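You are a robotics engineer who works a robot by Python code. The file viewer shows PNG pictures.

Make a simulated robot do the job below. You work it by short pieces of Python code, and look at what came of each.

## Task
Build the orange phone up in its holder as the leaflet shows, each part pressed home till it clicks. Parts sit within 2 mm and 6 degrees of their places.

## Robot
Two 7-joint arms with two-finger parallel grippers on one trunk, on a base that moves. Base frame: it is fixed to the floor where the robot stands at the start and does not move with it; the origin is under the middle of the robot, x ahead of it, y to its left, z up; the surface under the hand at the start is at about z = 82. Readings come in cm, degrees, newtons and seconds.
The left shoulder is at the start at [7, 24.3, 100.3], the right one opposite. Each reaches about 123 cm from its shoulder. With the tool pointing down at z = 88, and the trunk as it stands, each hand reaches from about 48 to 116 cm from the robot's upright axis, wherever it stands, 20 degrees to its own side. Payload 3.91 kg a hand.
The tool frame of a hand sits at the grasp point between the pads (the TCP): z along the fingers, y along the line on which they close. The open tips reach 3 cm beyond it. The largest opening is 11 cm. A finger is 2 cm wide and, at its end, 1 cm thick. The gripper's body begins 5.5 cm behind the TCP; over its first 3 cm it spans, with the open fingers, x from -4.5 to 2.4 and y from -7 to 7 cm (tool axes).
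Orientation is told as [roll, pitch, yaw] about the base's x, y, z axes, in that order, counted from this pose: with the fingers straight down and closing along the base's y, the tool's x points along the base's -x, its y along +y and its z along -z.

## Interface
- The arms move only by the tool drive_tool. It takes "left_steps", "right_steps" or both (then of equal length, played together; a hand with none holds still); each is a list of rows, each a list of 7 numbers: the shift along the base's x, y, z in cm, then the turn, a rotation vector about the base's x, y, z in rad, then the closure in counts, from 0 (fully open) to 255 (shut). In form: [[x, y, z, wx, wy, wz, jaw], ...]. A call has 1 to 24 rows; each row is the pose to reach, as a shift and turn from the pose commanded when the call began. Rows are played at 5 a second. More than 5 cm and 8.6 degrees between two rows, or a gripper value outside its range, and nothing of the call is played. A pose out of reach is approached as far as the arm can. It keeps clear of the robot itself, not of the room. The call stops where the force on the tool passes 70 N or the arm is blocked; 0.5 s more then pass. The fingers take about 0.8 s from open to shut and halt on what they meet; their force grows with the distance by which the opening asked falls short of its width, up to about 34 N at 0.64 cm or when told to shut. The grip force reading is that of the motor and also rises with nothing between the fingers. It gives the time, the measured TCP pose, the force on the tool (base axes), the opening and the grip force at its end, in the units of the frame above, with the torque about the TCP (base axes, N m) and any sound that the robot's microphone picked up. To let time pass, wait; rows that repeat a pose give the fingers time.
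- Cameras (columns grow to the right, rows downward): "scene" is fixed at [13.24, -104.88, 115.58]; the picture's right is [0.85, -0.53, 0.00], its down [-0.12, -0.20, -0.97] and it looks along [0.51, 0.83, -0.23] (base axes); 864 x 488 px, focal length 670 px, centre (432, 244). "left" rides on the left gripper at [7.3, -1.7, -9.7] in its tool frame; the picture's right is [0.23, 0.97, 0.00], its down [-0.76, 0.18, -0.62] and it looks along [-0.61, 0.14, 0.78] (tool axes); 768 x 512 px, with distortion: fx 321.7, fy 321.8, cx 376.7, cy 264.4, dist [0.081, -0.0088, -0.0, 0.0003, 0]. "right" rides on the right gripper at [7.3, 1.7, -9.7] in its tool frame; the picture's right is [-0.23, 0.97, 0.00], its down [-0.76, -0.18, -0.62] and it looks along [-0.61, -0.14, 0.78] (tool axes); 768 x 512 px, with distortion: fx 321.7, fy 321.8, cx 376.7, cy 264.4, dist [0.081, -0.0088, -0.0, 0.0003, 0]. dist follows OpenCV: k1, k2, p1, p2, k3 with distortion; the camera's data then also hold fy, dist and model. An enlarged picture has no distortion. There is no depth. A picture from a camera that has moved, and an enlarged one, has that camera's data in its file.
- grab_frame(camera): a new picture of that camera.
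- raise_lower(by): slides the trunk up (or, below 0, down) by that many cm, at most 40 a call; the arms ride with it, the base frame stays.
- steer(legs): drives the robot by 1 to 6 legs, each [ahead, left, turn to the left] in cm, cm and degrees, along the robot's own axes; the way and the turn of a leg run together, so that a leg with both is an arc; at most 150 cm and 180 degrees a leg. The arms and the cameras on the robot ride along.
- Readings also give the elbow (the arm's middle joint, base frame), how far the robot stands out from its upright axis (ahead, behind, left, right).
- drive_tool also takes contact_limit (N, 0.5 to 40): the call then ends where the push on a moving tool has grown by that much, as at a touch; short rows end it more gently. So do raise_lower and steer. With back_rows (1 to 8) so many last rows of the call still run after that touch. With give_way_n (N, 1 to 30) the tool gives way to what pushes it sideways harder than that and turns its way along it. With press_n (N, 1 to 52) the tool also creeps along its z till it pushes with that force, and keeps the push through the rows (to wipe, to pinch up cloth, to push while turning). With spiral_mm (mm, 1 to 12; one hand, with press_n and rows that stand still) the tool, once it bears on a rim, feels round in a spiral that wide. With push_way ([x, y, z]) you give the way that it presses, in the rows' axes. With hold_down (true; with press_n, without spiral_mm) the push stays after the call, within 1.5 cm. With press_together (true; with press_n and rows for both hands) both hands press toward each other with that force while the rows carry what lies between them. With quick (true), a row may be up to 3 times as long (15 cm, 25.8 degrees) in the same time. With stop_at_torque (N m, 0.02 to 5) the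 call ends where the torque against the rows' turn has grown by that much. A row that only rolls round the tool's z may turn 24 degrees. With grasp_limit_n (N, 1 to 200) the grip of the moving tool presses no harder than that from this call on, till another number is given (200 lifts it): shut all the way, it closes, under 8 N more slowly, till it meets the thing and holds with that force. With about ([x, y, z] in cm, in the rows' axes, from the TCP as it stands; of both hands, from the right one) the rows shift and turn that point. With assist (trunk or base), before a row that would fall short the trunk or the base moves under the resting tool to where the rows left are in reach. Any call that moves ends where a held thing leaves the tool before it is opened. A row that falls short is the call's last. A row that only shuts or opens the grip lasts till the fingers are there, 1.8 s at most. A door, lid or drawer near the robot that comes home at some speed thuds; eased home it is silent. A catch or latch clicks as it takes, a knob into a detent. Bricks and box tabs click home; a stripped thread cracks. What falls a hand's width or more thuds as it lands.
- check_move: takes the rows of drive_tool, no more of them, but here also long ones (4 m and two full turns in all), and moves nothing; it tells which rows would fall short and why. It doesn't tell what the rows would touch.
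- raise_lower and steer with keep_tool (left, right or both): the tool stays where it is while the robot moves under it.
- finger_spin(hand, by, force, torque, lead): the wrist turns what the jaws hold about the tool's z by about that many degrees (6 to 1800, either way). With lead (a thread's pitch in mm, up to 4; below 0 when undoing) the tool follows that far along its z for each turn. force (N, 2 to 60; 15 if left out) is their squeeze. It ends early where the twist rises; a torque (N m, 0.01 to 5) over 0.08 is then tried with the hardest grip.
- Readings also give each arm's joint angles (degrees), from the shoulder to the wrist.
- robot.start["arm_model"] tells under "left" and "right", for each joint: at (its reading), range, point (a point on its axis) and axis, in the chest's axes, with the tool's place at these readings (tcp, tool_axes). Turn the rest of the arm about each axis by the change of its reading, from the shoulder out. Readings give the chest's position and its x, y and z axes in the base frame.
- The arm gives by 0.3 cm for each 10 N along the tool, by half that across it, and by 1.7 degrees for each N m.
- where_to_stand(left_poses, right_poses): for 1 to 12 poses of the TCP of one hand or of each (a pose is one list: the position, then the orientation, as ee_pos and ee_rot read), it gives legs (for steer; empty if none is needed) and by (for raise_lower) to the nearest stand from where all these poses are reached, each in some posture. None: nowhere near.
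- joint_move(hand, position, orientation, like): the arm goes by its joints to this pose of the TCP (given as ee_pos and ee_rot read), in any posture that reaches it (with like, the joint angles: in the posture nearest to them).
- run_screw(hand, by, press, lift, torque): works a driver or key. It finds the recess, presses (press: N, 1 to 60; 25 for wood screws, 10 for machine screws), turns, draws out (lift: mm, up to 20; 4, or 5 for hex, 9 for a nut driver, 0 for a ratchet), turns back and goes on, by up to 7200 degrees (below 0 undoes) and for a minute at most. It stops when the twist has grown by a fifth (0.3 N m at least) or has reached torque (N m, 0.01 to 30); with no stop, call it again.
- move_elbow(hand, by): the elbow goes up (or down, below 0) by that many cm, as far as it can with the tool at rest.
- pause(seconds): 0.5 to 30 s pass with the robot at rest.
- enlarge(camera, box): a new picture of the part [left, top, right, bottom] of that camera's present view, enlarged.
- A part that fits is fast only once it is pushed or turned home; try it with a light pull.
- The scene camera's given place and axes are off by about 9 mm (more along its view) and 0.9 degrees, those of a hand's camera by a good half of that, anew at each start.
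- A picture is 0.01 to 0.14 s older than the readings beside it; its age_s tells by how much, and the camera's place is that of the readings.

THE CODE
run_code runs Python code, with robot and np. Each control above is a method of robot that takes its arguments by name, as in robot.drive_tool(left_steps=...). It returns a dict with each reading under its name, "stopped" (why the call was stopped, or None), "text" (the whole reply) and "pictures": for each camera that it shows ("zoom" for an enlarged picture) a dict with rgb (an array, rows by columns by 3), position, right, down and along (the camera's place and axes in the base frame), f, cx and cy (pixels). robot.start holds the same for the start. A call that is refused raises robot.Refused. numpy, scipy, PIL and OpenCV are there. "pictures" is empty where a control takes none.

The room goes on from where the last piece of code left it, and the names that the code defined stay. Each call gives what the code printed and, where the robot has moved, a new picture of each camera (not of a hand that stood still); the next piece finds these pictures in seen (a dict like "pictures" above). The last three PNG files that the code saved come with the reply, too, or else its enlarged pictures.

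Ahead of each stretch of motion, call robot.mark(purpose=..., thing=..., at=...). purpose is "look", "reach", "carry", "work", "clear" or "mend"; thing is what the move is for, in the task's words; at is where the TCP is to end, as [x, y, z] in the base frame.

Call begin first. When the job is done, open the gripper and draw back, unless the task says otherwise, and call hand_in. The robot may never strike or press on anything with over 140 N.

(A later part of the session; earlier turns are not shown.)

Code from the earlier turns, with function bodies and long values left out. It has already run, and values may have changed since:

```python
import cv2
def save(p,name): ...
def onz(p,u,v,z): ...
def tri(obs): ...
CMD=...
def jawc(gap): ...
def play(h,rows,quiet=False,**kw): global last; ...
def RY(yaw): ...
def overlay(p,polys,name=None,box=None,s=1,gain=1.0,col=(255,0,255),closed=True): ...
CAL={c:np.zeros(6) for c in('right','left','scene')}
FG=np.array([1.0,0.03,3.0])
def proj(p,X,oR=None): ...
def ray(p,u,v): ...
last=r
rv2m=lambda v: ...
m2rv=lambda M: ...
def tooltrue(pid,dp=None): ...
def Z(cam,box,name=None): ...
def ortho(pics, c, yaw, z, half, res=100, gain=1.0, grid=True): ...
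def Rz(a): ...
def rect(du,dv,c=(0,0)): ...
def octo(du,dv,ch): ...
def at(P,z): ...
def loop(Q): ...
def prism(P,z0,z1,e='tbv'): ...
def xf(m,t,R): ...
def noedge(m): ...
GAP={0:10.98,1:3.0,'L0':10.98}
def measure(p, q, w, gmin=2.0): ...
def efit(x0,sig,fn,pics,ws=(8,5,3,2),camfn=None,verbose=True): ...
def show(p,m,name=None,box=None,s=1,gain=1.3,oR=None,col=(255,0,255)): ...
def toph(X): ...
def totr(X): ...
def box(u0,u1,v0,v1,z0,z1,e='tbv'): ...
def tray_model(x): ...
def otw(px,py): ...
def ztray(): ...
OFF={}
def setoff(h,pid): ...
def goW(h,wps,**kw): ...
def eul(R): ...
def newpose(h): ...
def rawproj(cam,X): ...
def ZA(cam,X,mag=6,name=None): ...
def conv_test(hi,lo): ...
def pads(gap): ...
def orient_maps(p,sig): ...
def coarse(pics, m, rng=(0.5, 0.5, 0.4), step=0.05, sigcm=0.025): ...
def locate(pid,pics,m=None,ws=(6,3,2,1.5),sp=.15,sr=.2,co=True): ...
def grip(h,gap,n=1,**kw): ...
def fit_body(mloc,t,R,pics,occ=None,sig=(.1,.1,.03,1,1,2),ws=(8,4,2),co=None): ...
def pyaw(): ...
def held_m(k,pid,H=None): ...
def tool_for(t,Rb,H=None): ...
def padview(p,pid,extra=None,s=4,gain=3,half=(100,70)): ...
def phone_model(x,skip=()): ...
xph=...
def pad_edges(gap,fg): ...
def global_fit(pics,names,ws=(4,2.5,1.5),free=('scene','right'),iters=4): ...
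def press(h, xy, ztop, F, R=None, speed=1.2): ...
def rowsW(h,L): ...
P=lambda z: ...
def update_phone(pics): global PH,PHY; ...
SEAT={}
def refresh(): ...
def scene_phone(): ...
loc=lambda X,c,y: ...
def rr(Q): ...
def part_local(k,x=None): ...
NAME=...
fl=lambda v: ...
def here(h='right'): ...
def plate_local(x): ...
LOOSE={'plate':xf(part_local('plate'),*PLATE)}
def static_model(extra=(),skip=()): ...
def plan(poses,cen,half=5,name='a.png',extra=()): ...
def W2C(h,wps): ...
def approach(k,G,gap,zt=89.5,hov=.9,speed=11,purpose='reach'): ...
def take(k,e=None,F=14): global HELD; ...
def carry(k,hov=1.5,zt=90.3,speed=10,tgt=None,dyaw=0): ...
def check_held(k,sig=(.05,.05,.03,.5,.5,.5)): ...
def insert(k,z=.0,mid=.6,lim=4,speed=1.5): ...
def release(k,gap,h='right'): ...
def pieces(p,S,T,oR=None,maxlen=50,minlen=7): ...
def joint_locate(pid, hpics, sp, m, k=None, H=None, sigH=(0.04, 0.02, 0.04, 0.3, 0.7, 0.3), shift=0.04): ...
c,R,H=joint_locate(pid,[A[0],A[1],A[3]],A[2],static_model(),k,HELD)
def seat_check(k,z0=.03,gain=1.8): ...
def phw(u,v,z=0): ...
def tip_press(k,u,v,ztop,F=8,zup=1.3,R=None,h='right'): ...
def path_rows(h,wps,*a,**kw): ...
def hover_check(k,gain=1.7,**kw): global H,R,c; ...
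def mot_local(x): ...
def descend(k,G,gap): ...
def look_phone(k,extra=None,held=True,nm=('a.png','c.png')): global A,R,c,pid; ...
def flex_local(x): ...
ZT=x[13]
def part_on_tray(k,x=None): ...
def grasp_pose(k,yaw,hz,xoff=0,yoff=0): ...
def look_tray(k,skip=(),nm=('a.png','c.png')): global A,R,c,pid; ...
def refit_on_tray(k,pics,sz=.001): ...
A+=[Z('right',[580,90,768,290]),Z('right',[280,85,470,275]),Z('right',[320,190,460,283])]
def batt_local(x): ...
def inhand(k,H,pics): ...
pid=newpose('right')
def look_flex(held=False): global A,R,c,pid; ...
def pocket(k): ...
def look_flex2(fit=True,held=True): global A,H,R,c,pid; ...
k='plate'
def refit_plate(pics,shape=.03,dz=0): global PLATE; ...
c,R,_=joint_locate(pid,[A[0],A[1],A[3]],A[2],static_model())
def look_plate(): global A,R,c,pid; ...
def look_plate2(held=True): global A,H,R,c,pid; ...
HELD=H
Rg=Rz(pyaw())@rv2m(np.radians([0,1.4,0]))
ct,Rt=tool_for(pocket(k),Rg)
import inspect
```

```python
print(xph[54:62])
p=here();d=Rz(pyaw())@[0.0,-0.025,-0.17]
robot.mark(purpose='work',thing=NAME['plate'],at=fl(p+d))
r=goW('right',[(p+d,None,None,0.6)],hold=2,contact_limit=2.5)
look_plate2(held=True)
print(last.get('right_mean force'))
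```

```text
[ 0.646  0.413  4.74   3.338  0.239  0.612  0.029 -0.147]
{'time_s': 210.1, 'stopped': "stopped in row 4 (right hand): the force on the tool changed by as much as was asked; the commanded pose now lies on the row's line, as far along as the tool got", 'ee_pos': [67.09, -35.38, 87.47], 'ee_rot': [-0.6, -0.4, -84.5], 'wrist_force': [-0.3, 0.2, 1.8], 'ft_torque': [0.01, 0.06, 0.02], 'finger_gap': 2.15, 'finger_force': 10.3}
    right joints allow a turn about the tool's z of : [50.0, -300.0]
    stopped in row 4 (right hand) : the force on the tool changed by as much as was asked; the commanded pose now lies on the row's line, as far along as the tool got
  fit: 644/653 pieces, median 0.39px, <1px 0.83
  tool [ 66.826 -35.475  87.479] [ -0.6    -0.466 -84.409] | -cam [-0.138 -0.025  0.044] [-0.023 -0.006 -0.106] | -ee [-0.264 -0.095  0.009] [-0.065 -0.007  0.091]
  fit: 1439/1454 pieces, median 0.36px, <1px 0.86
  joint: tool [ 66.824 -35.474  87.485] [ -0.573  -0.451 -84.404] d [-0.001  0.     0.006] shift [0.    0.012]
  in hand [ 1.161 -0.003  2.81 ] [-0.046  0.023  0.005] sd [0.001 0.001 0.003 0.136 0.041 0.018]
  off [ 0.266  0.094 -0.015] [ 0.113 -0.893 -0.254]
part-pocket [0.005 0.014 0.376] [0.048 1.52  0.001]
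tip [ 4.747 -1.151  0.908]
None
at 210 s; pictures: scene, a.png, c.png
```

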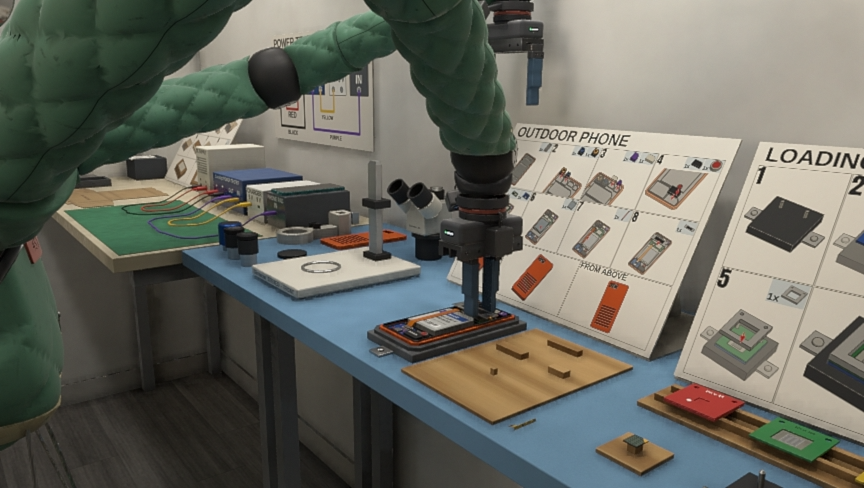

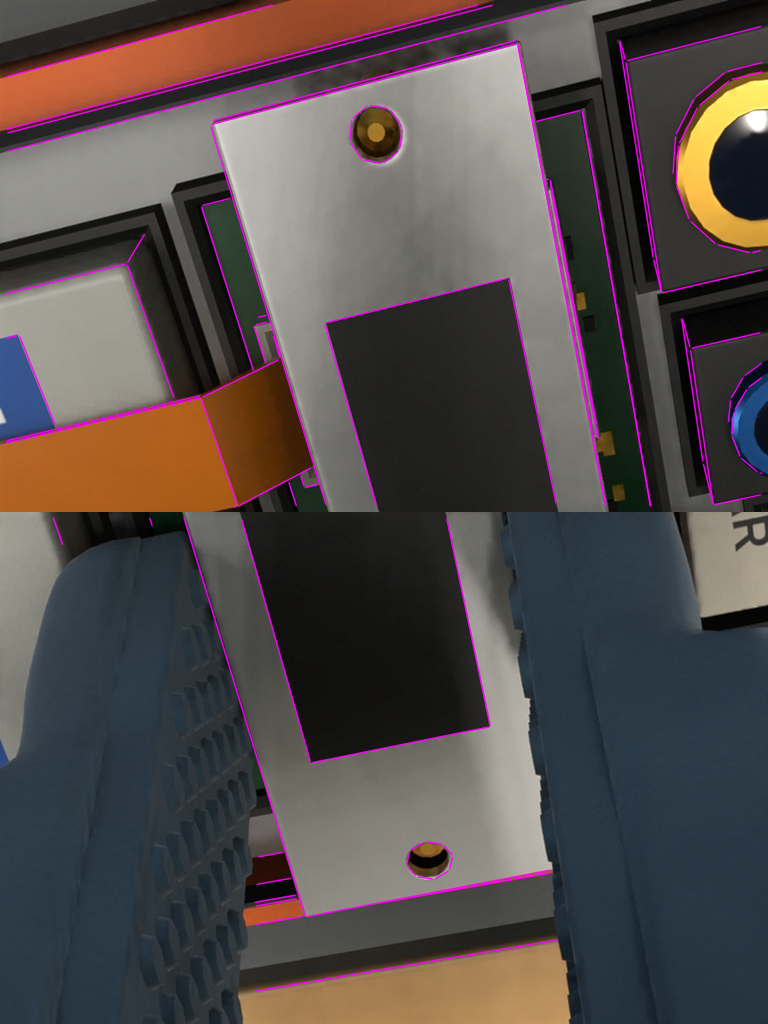

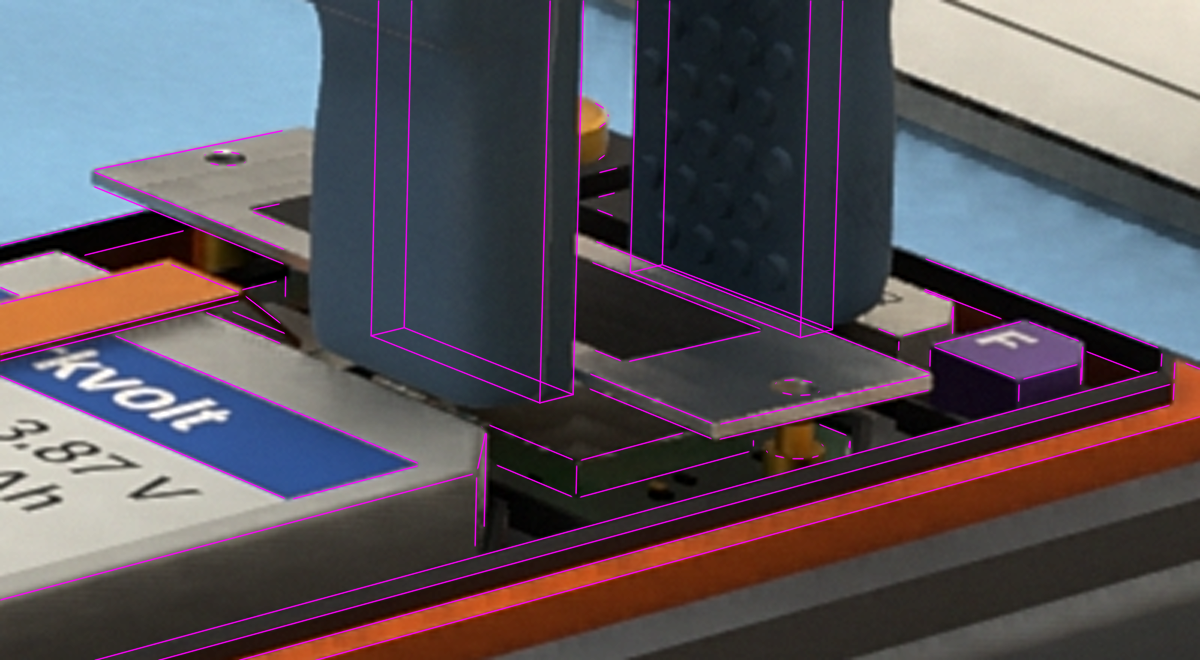

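```python
robot.mark(purpose='clear',thing=NAME['plate'],at=fl(here()+[0,0,.6]))
r=play('right',[[0,0,0.03,0,0,0,255],[0,0,0.03,0,0,0,jawc(2.7)]])
look_plate2(held=False)
```

```text
{'time_s': 211.0, 'stopped': None, 'ee_pos': [67.09, -35.37, 87.51], 'ee_rot': [-0.2, -0.6, -84.5], 'wrist_force': [-0.7, 0.1, 0.2], 'ft_torque': [-0.01, 0.0, 0.02], 'finger_gap': 2.74, 'finger_force': 0.2}
    right joints allow a turn about the tool's z of : [50.0, -300.0]
  fit: 681/701 pieces, median 0.36px, <1px 0.80
  tool [ 66.821 -35.468  87.522] [ -0.223  -0.714 -84.396] | -cam [-0.119 -0.104  0.079] [ 0.036 -0.009 -0.009] | -ee [-0.269 -0.098  0.012] [-0.115  0.012  0.104]
  off [ 0.269  0.088 -0.022] [ 0.341 -0.52  -0.263]
  fit: 242/243 pieces, median 0.37px, <1px 0.88
  body [ 66.688 -34.376  84.433] [ 0.046 -0.422  5.512] sd [0.001 0.001 0.003 0.05  0.154 0.018]
seat [ 0.007 -0.019  0.143]
tip [ 4.763 -1.158  0.945]
at 211 s; pictures: scene, right, a.png, c.png
```

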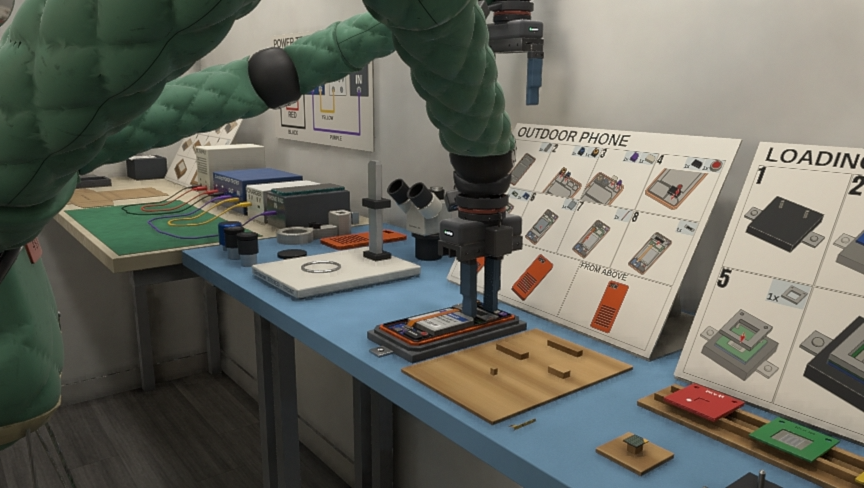

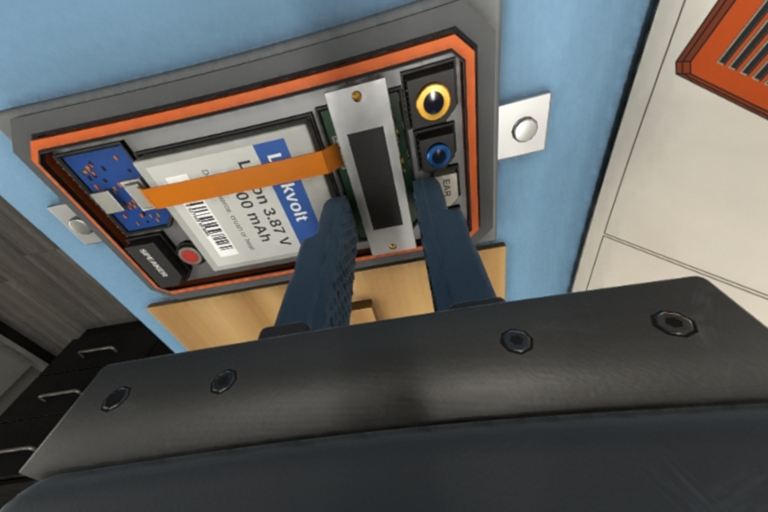

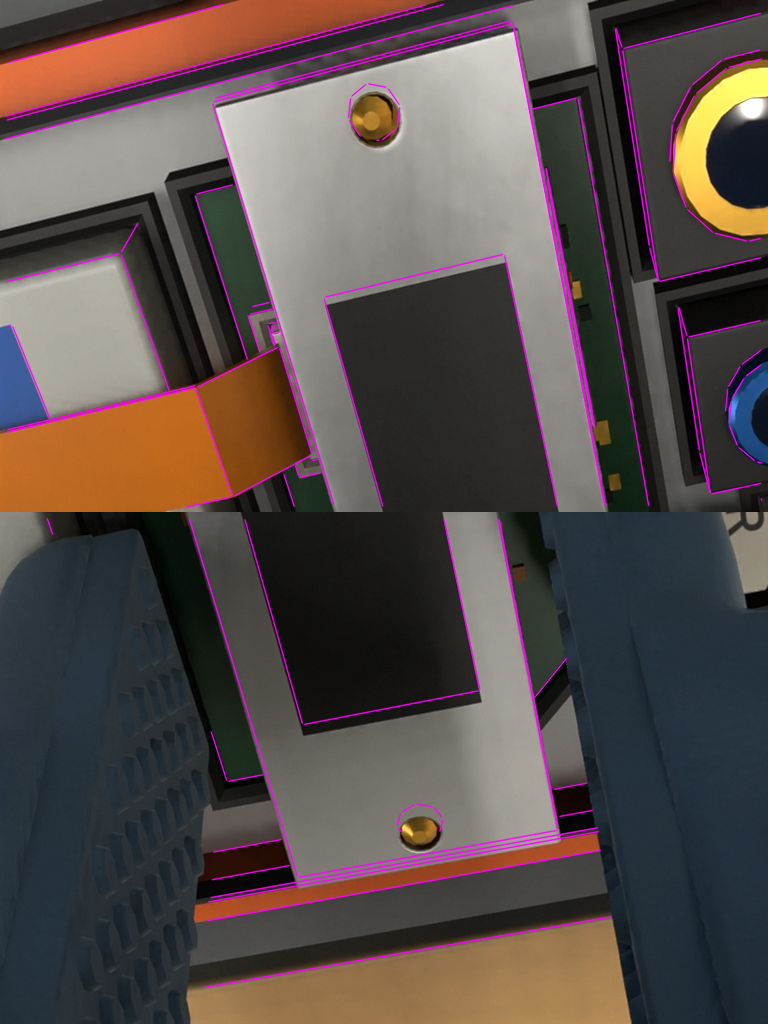

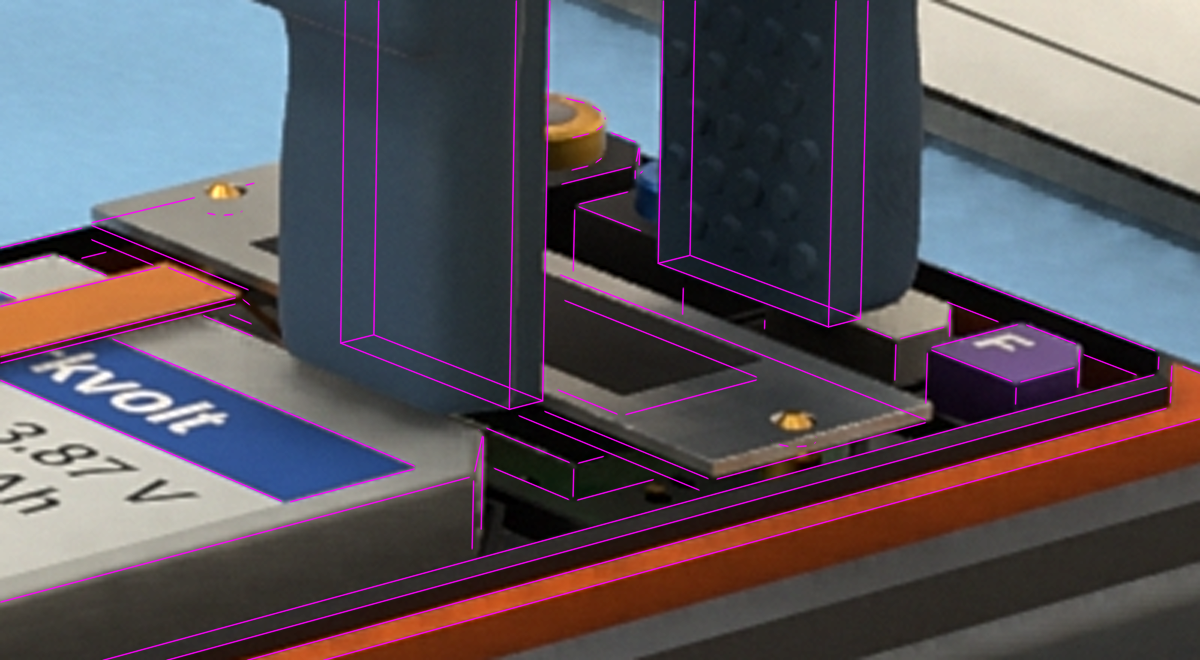

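```python
r=tip_press('plate',4.74,0,0.71,zup=1.5,F=9,R=RY(pyaw()-90))
look_plate2(held=False)
```

```text
{'time_s': 213.0, 'stopped': None, 'ee_pos': [66.66, -34.05, 88.03], 'ee_rot': [-0.3, 0.0, -84.5], 'wrist_force': [-0.2, 0.0, 0.4], 'ft_torque': [-0.01, -0.01, 0.0], 'finger_gap': 0.02, 'finger_force': 26.3}
    left_mean force : [0.2, 0.03, -0.23]
    right_mean force : [-0.4, -0.06, -0.22]
    right joints allow a turn about the tool's z of : [50.0, -300.0]
{'time_s': 214.7, 'stopped': None, 'ee_pos': [66.81, -34.22, 87.33], 'ee_rot': [-0.3, 0.1, -84.5], 'wrist_force': [-1.3, -0.3, 10.0], 'ft_torque': [-0.03, 0.07, 0.0], 'finger_gap': 0.02, 'finger_force': 26.2}
    left_mean force : [0.25, 0.17, -0.26]
    right_mean force : [-1.76, -0.54, 10.08]
    right joints allow a turn about the tool's z of : [50.0, -300.0]
    heard : snap
  fit: 705/713 pieces, median 0.36px, <1px 0.86
  tool [ 66.722 -34.315  87.33 ] [ -0.323   0.033 -84.434] | -cam [-0.117 -0.043 -0.028] [-0.057 -0.003  0.056] | -ee [-0.088 -0.095  0.   ] [-0.069  0.017  0.066]
  off [ 0.226  0.05  -0.389] [ 0.339 -0.845 -0.294]
  fit: 157/160 pieces, median 0.32px, <1px 0.86
  body [ 66.685 -34.361  84.309] [ 0.091 -0.502  5.649] sd [0.003 0.002 0.003 0.086 0.201 0.057]
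seat [ 0.006 -0.004  0.019]
tip [4.77  0.038 0.753]
at 215 s; pictures: scene, right, a.png, c.png
```

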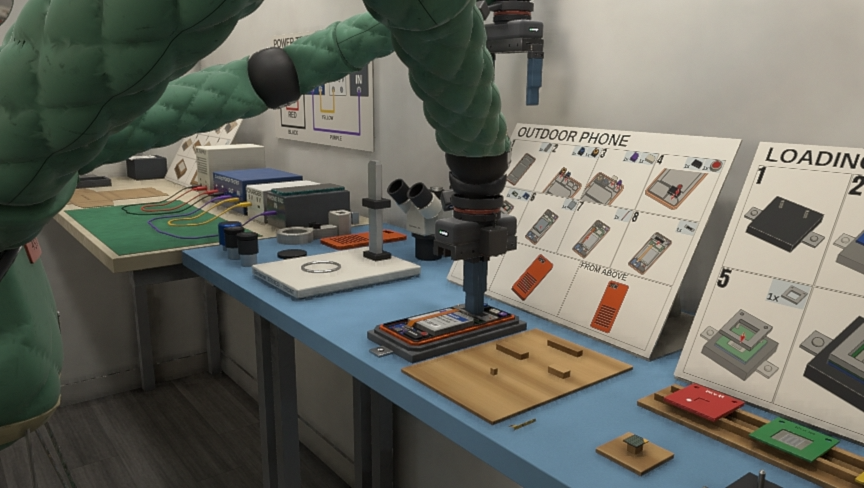

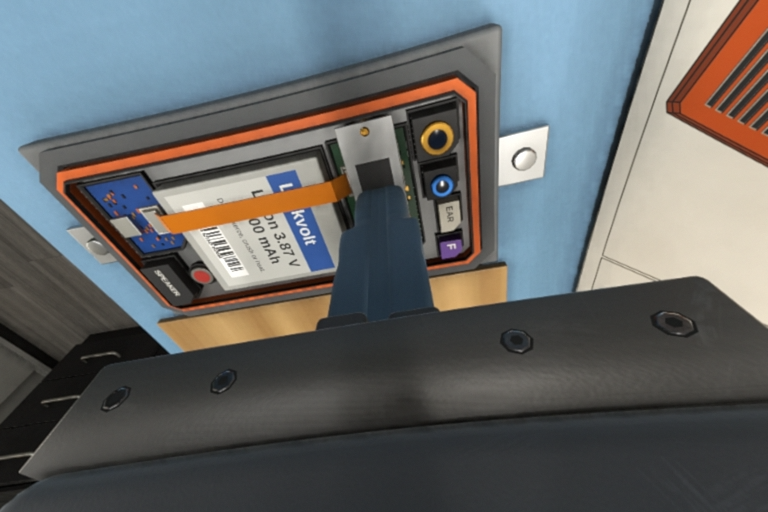

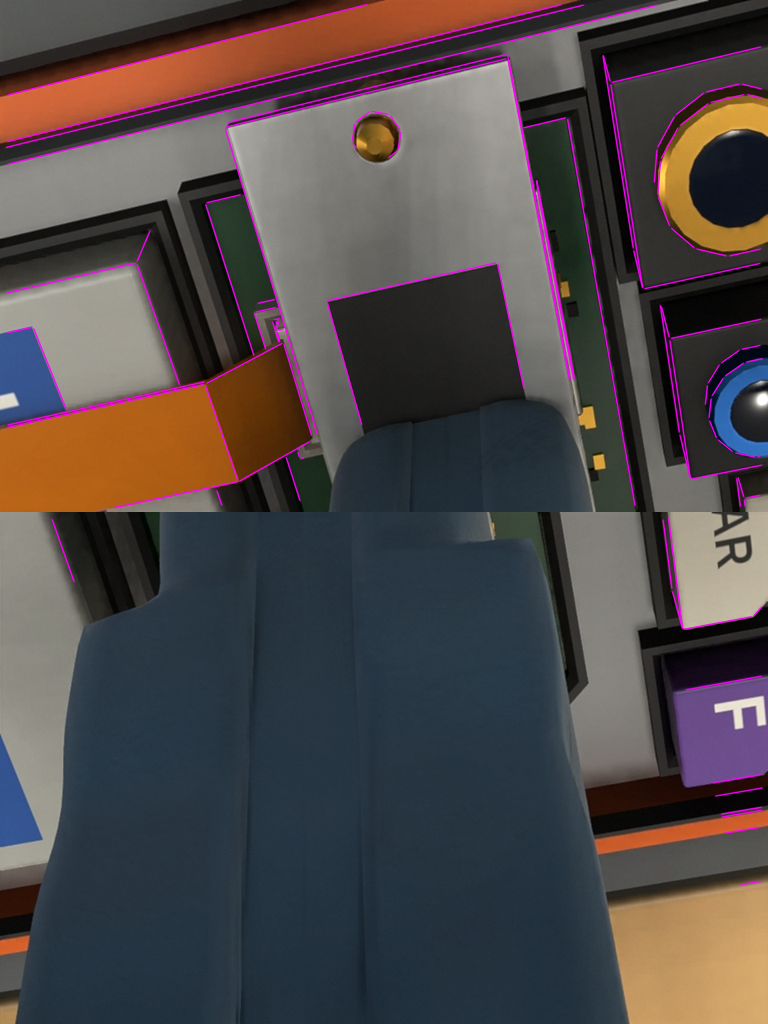

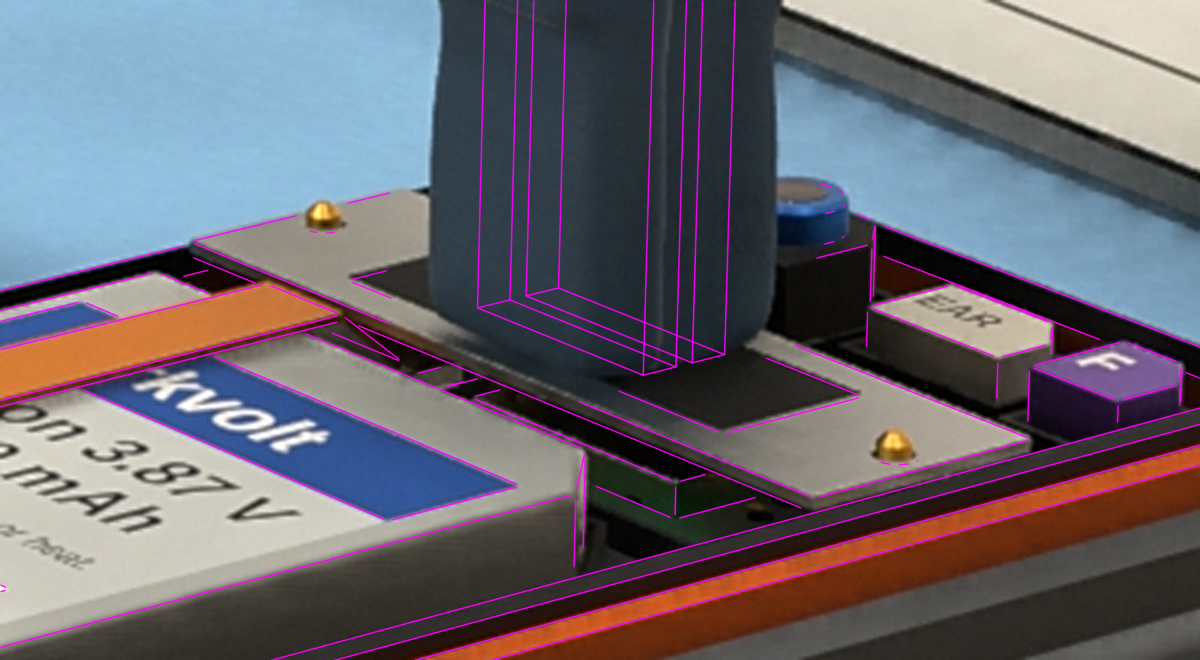

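```python
SEAT['plate']=0;refresh()
OFF['right']=(np.array([OFF['right'][0][0]-.03,OFF['right'][0][1],-0.03]),OFF['right'][1])
pidL=newpose('left')
print(tooltrue(pidL),tooltrue('L0'),CAL)
Lf=Z('left',[0,0,768,512])
Lc=ZA('left',[76,19,82.5],4);Lm=ZA('left',[78,10,88],2.2)
Sc=ZA('scene',[76,19,82.5],6);Sm=ZA('scene',[76,12,90],3)
save(np.vstack([Lc['rgb'],Lm['rgb']]),'a.png');save(np.vstack([Sc['rgb'],Sm['rgb']]),'b.png')
print(np.round(xph,3).tolist())
```

```text
(array([ 87.723, -14.237, 114.868]), array([[-1.   ,  0.002,  0.001],
       [ 0.002,  1.   ,  0.001],
       [-0.001,  0.001, -1.   ]])) (array([ 87.759, -14.295, 114.892]), array([[-1.   ,  0.   , -0.001],
       [ 0.   ,  1.   ,  0.001],
       [ 0.001,  0.001, -1.   ]])) {'right': array([-0.002, -0.002, -0.004, -0.265,  0.403,  0.373]), 'left': array([ 0.,  0., -0.,  0.,  0.,  0.]), 'scene': array([ 0.001,  0.004, -0.006,  2.098,  0.872,  0.275])}
[7.33, 2.582, 1.637, 1.64, 0.413, 7.329, 0.691, 1.337, 1.338, 0.409, 7.581, -1.151, 0.944, 1.539, 0.366, 7.483, -2.893, 1.041, 1.044, 0.366, 4.69, -0.005, 3.032, 6.02, 0.609, -0.886, -0.004, 7.217, 5.82, 0.711, -6.266, 1.587, 2.638, 3.629, 0.614, -7.013, -2.047, 1.538, 2.734, 0.519, -5.417, -1.995, 0.572, 0.197, 0.275, 0.143, 0.207, -0.005, 17.345, 8.376, 0.602, 0.397, 0.323, 0.424, 0.646, 0.413, 4.74, 3.338, 0.239, 0.612, 0.029, -0.147, 0.565]
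at 215 s; pictures: a.png, b.png
```

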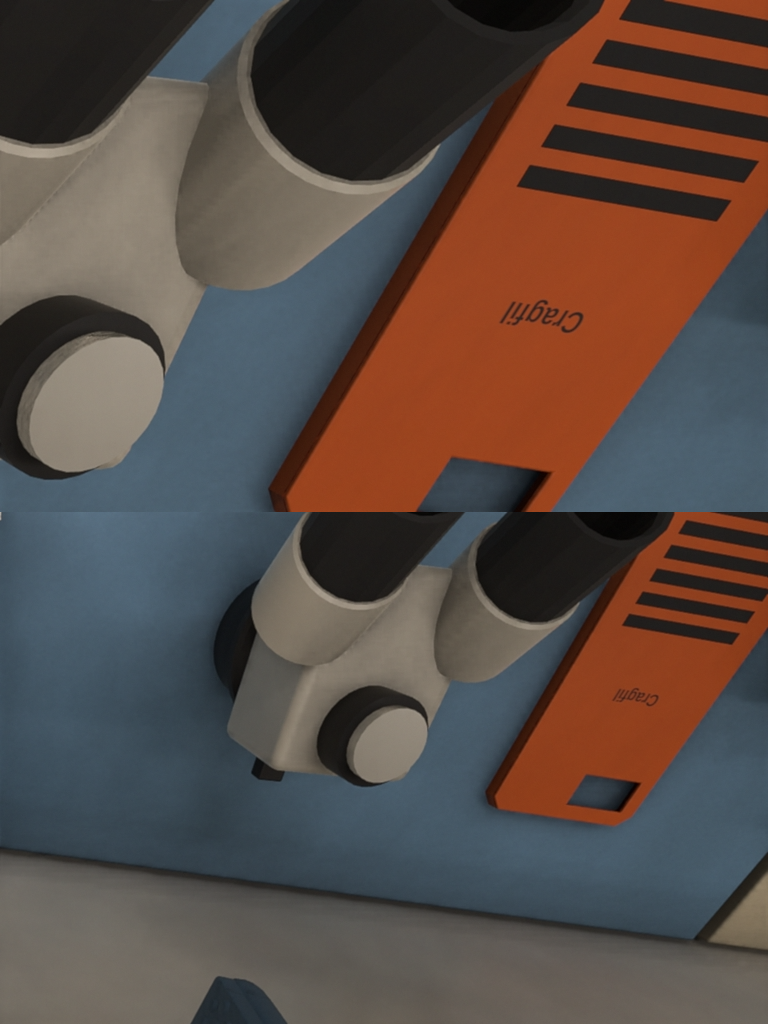

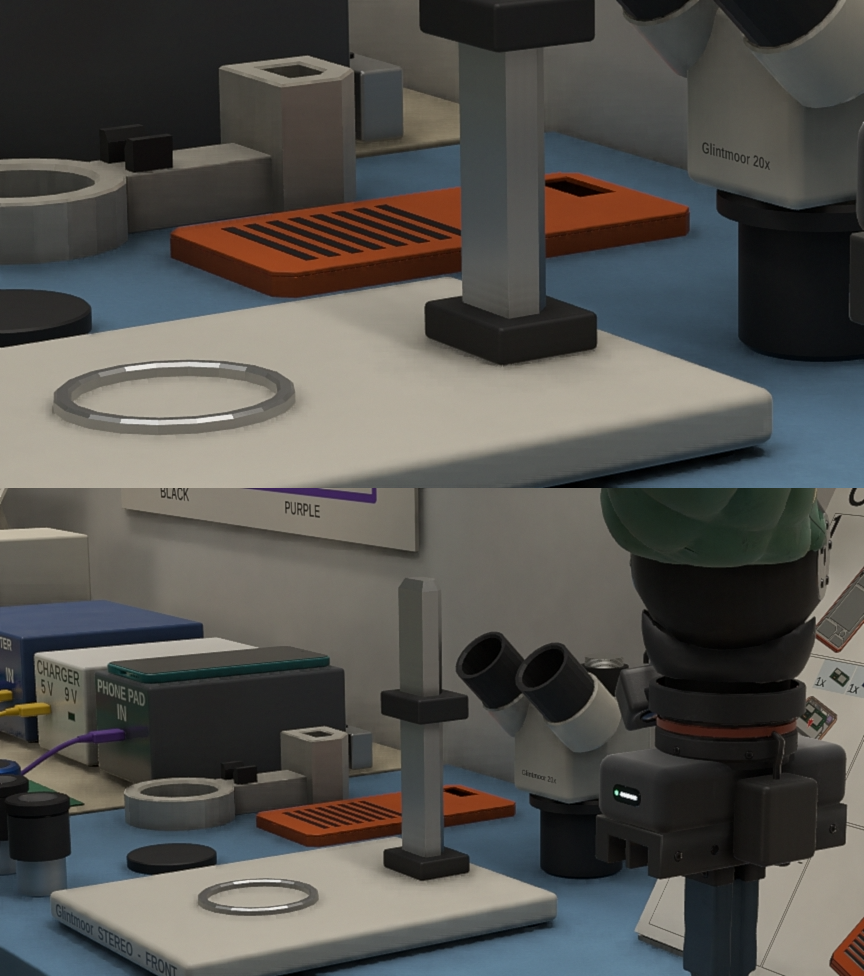

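```python
Lr=robot.grab_frame(camera='left')['pictures']['left'];Lr['cam']='left';Lr['pid']=pidL
save(cv2.resize(np.clip(Lr['rgb'][:256,384:]*1.5,0,255).astype(np.uint8),None,fx=3,fy=3,interpolation=cv2.INTER_CUBIC),'a.png')
for nm,uv in dict(nl=(171,258),nr=(272,297),fr=(690,234)).items(): print(nm,onz(Sc,*uv,ZT))
for nm,uv in dict(fr=(488,800-512),fr2=(497,808-512),fl=(620,826-512),fl2=(632,817-512)).items(): print(nm,onz(Lm,*uv,ZT),onz(Lm,*uv,ZT+1))
print('bracket',onz(Sc,355,205,ZT),onz(Sc,128,232,ZT),onz(Sc,30,263,ZT))
print('mic base',onz(Sc,815,361,ZT),'post',onz(Sc,505,364,ZT+2))
```

```text
nl [68.097 23.694 81.968]
nr [68.803 16.615 81.968]
fr [85.795 17.792 81.968]
fr [85.982 17.864 81.968] [85.851 17.07  82.968]
fr2 [86.248 18.666 81.968] [86.111 17.853 82.968]
fl [85.519 26.27  81.968] [85.399 25.279 82.968]
fl2 [84.934 26.53  81.968] [84.827 25.532 82.968]
bracket [77.377 28.29  81.968] [68.352 28.298 81.968] [63.547 25.458 81.968]
mic base [80.232  0.031 81.968] post [68.072 -2.069 83.968]
at 215 s; pictures: a.png
```

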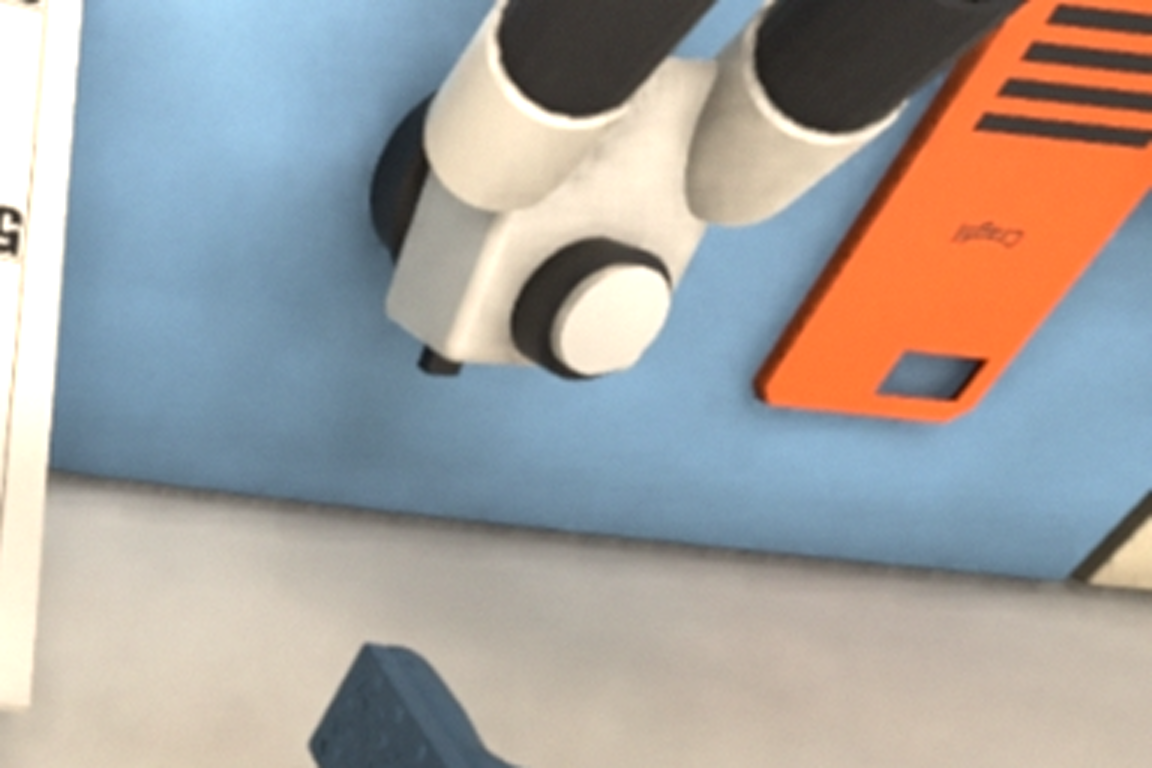

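```python
# cover: x=[x,y,yaw,L,W,ch,h, wu,wv,wdu,wdv, ribu0,pitch,ribw,ribL]
def cover_local(x):
    L,W,ch,h=x[3:7];O=octo(L,W,ch);m=prism(O,0,h,'tbv')
    S=[m[0],loop(at(rect(x[9],x[10],x[7:9]),h+.002))]
    for i in range(7): S.append(loop(at(rect(x[13],x[14],(x[11]-i*x[12],0)),h+x[15])))
    return np.concatenate(S),m[1]
xc=np.array([77,21,4,17.345,8.376,.6,.85,7.1,1.7,1.9,3.6,-.9,.9,.45,5.8,.01])
t=np.array([77,21.2,ZT]);Rb=Rz(4)
m0=prism(octo(17.345,8.376,.6),0,.85)
t,Rb=fit_body(m0,t,Rb,[Sc,Lc,Lm],sig=(.5,.5,.05,.1,.1,3),ws=(20,12,8,4))
im=ortho([Lm,Lc],t,eul(Rb@RY(0))[2],ZT+.85,(10,6),res=50,gain=1.6);im2=ortho([Sc],t,eul(Rb@RY(0))[2],ZT+.85,(10,6),res=50,gain=1.6)
save(np.hstack([im,im2]),'a.png')
save(show(Sc,xf(m0,t,Rb),gain=1.6),'b.png');save(show(Lm,xf(m0,t,Rb),gain=1.6),'c.png')
print('eyeL collar',tri([(Sm,500,700-488),(Lm,525,575-512)]))
print('cap',tri([(Sm,605,660-488),(Lm,388,744-512)]))
def hgt(p,uv,xy):
    o,d=ray(p,*uv);s=(np.array(xy)-o[:2])@d[:2]/(d[:2]@d[:2]);return o+s*d
print('post top',hgt(Sm,(420,578-488),(69.5,0)),'bracket top',hgt(Sc,(353,72),(77.4,28.3)))
print('eye L end',hgt(Sm,(482,655-488),(76.5,5)),hgt(Sm,(495,632-488),(77.5,5)))
```

```text
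fit: 98/104 pieces, median 0.59px, <1px 0.69
  body [77.14  20.717 82.011] [-0.523 -0.032  5.445] sd [0.018 0.009 0.008 0.059 0.05  0.089]
eyeL collar (array([77.491,  5.133, 92.989]), [0.09350881624555839, 0.0935088162455341])
cap (array([83.336,  2.071, 95.595]), [0.04425130447389156, 0.044251304473880156])
post top [ 69.223   0.141 101.732] bracket top [77.413 28.294 87.02 ]
eye L end [76.135  5.2   96.02 ] [77.098  5.224 97.418]
at 215 s; pictures: a.png, b.png, c.png
```

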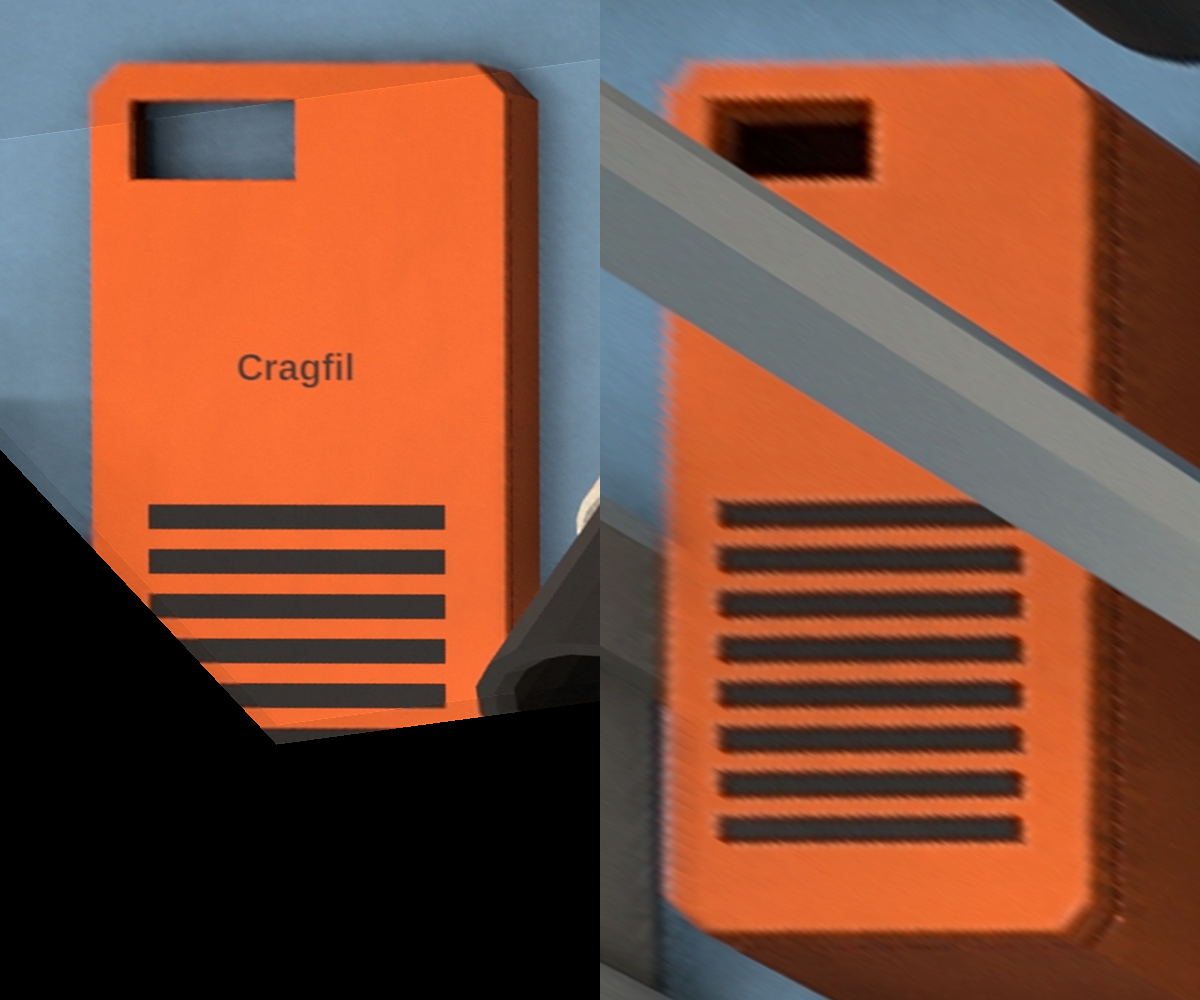

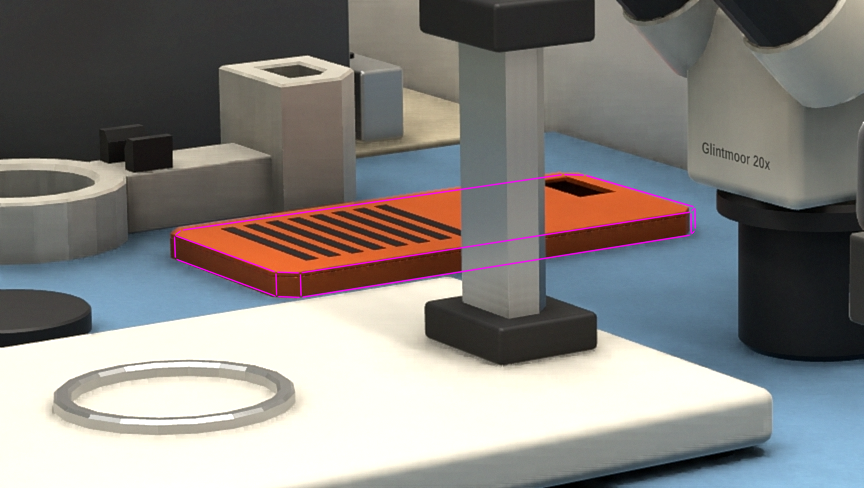

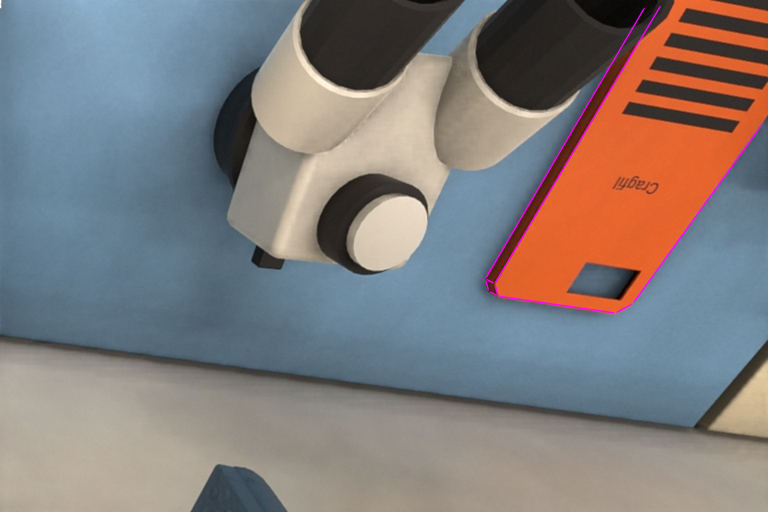

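```python
COV=(t.copy(),Rz(5.445));COV[0][2]=ZT
p0=CMD['left']['p'];w=[0,0,np.radians(5.45)]
P=[(78.3,16.5,104),(77.1,20.7,96),(77.1,20.7,85.1),(77.1,20.7,96),(72,12,108),(66,-12,108),(62.4,-34.8,96),(62.4,-34.8,87.2),(69,-34,87.8),(55.5,-35.5,87.8)]
r=robot.check_move(left_steps=[[*map(float,np.array(q)-p0),*w,20] for q in P],right_steps=[[-1.5,-22.5,9.5,0,0,0,0]]*len(P))
print(r['text'][:1500])
P=[(78.3,16.5,104),(77.1,20.7,96),(77.1,20.7,85.1),(77.1,20.7,92),(56,14,94),(54,-8,94),(62.4,-34.8,92),(62.4,-34.8,87.2)]
r=robot.check_move(left_steps=[[*map(float,np.array(q)-p0),*w,20] for q in P],right_steps=[[-1.5,-22.5,9.5,0,0,0,0]]*len(P))
print(r['text'][:1500])
print([(j['range']) for j in robot.start['arm_model']['left']['joints']] if 'joints' in robot.start['arm_model']['left'] else robot.start['arm_model']['left'])
```

```text
every row is in reach
every row is in reach
{'at': [106.36, 3.43, -76.18, 58.08, -83.56, 110.5, -122.19], 'range': [[-66.0, 170.0], [-23.0, 147.0], [-147.0, 147.0], [2.0, 144.0], [-164.0, 164.0], [-115.0, 115.0], [-172.0, 172.0]], 'point': [[6.19, 16.13, 0.04], [6.19, 24.79, -0.01], [21.69, 25.79, 4.67], [57.81, 24.52, 16.53], [68.73, 14.0, 22.78], [85.49, -12.79, 35.19], [85.57, -12.84, 29.69]], 'axis': [[0.0, -1.0, 0.0054], [-0.2894, 0.0052, 0.9572], [-0.9555, -0.0613, -0.2886], [0.2947, -0.2435, -0.924], [-0.4936, 0.7892, -0.3654], [0.8461, 0.5329, 0.008], [-0.0154, 0.0095, 0.9998]], 'slides': [False, False, False, False, False, False, False], 'tcp': [85.78, -12.97, 16.19], 'tool_axes': [[-0.9999, -0.0001, -0.0154], [0.0, 1.0, -0.0095], [0.0154, -0.0095, -0.9998]]}
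at 215 s; pictures: scene
```

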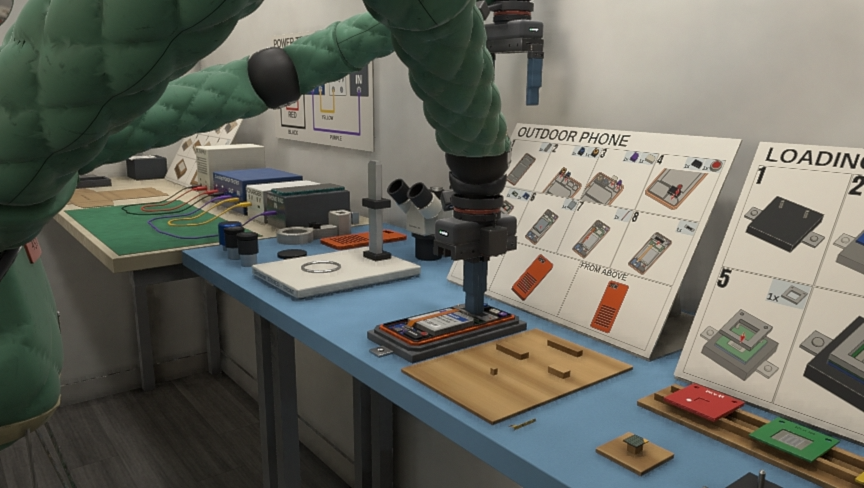

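```python
p=here('right')
robot.mark(purpose='clear',thing=NAME['plate'],at=[65.,-58.,98.])
r=goW('right',[([p[0],p[1],90.],None,0,5),([65,-58,98],None,11)],speed=16)
NAME['cover']='orange back cover'
Gc=np.array([77.14,20.72,ZT+3.15]);Rc=RY(5.45)
robot.mark(purpose='reach',thing=NAME['cover'],at=fl(Gc))
r=goW('left',[([78.3,16.5,104.5],Rc,10.2,20),([*Gc[:2],97],Rc,10.2,14),([*Gc[:2],91.5],Rc,10.2,8)],hold=2)
print(r['left_elbow'],r['left_joint angles'],r['right_elbow'],r['chest position'])
```

```text
{'time_s': 217.8, 'stopped': None, 'ee_pos': [65.15, -57.85, 97.8], 'ee_rot': [-0.3, 0.2, -84.6], 'wrist_force': [-0.2, 0.8, 0.0], 'ft_torque': [0.01, 0.0, 0.04], 'finger_gap': 11.05, 'finger_force': 0.1}
    right joints allow a turn about the tool's z of : [90.0, -280.0]
{'time_s': 222.4, 'stopped': None, 'ee_pos': [76.93, 21.05, 91.54], 'ee_rot': [-0.1, -0.1, 5.5], 'wrist_force': [0.6, 0.4, 0.6], 'ft_torque': [-0.01, 0.0, 0.02], 'finger_gap': 10.19, 'finger_force': 0.0}
    left_mean force : [0.04, -0.14, -0.11]
    right_mean force : [0.05, 0.0, -0.01]
    left joints allow a turn about the tool's z of : [50.0, -290.0]
[46.28, 61.27, 107.4] [100.8, 46.9, -92.4, 104.2, -81.8, 93.0, -117.2] [16.51, -72.02, 123.73] [0.81, -0.14, 100.27]
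at 222 s; pictures: scene, right, left
```

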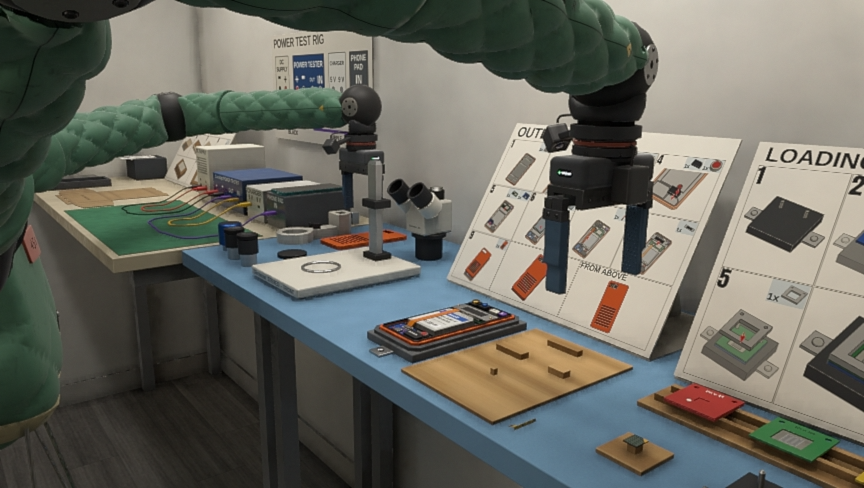

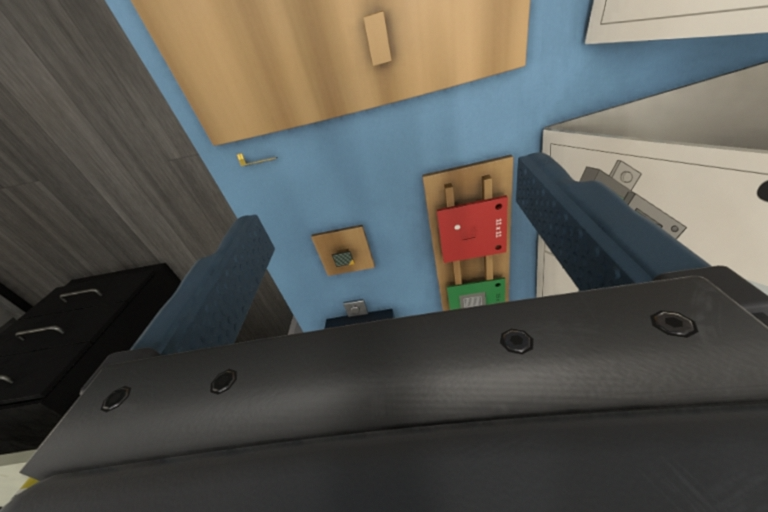

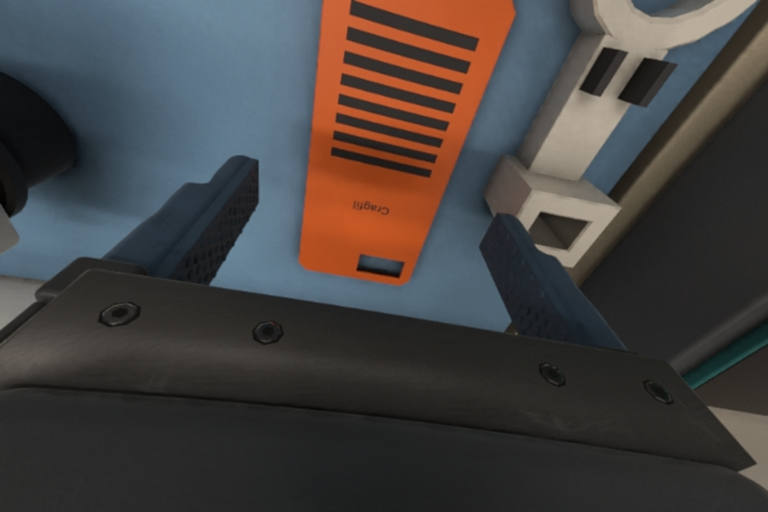

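```python
pidR=newpose('right');SP=scene_phone()
for p_ in SP: p_['hpid']=None
update_phone(SP)
save(np.vstack([np.clip(p_['rgb']*1.4,0,255).astype(np.uint8) for p_ in SP]),'a.png')
def zb(cam,u,v,mag=6):
    w,h=768/mag,512/mag;l=np.clip(u-w/2,0,768-w);t=np.clip(v-h/2,0,512-h);return Z(cam,[l,t,l+w,t+h])
RS=[zb('right',*uv) for uv in [(116,399),(223,381),(517,341),(674,323)]]
pid1=newpose('left')
LS=[zb('left',*uv) for uv in [(120,314),(268,331),(552,374),(657,391)]]
LF1=[zb('left',245,180,5),zb('left',495,235,5)]
LC1=[zb('left',410,70,3),zb('left',370,215,3.2)]
SC1=ZA('scene',[77,21,86],6)
save(np.vstack([np.hstack([crop_ for crop_ in [np.clip(p_['rgb'][106:406,234:534]*2.5,0,255).astype(np.uint8) for p_ in S_]]) for S_ in (RS,LS)]),'b.png')
save(np.hstack([padview(p_,pid1,s=1,half=(3000,3000))[:0] if False else overlay(p_,list(proj(p_,xf(pad_edges(GAP[pid1],FG),*tooltrue(pid1))[0])),gain=2.5,closed=False) for p_ in LF1]),'c.png')
print(FG,GAP[pid1])
```

```text
fit: 177/177 pieces, median 0.14px, <1px 0.98
  phone moved [ 0.004  0.006 -0.013] [0.004 0.003 0.039]
[0.971 0.072 3.   ] 10.19
at 222 s; pictures: a.png, b.png, c.png
```

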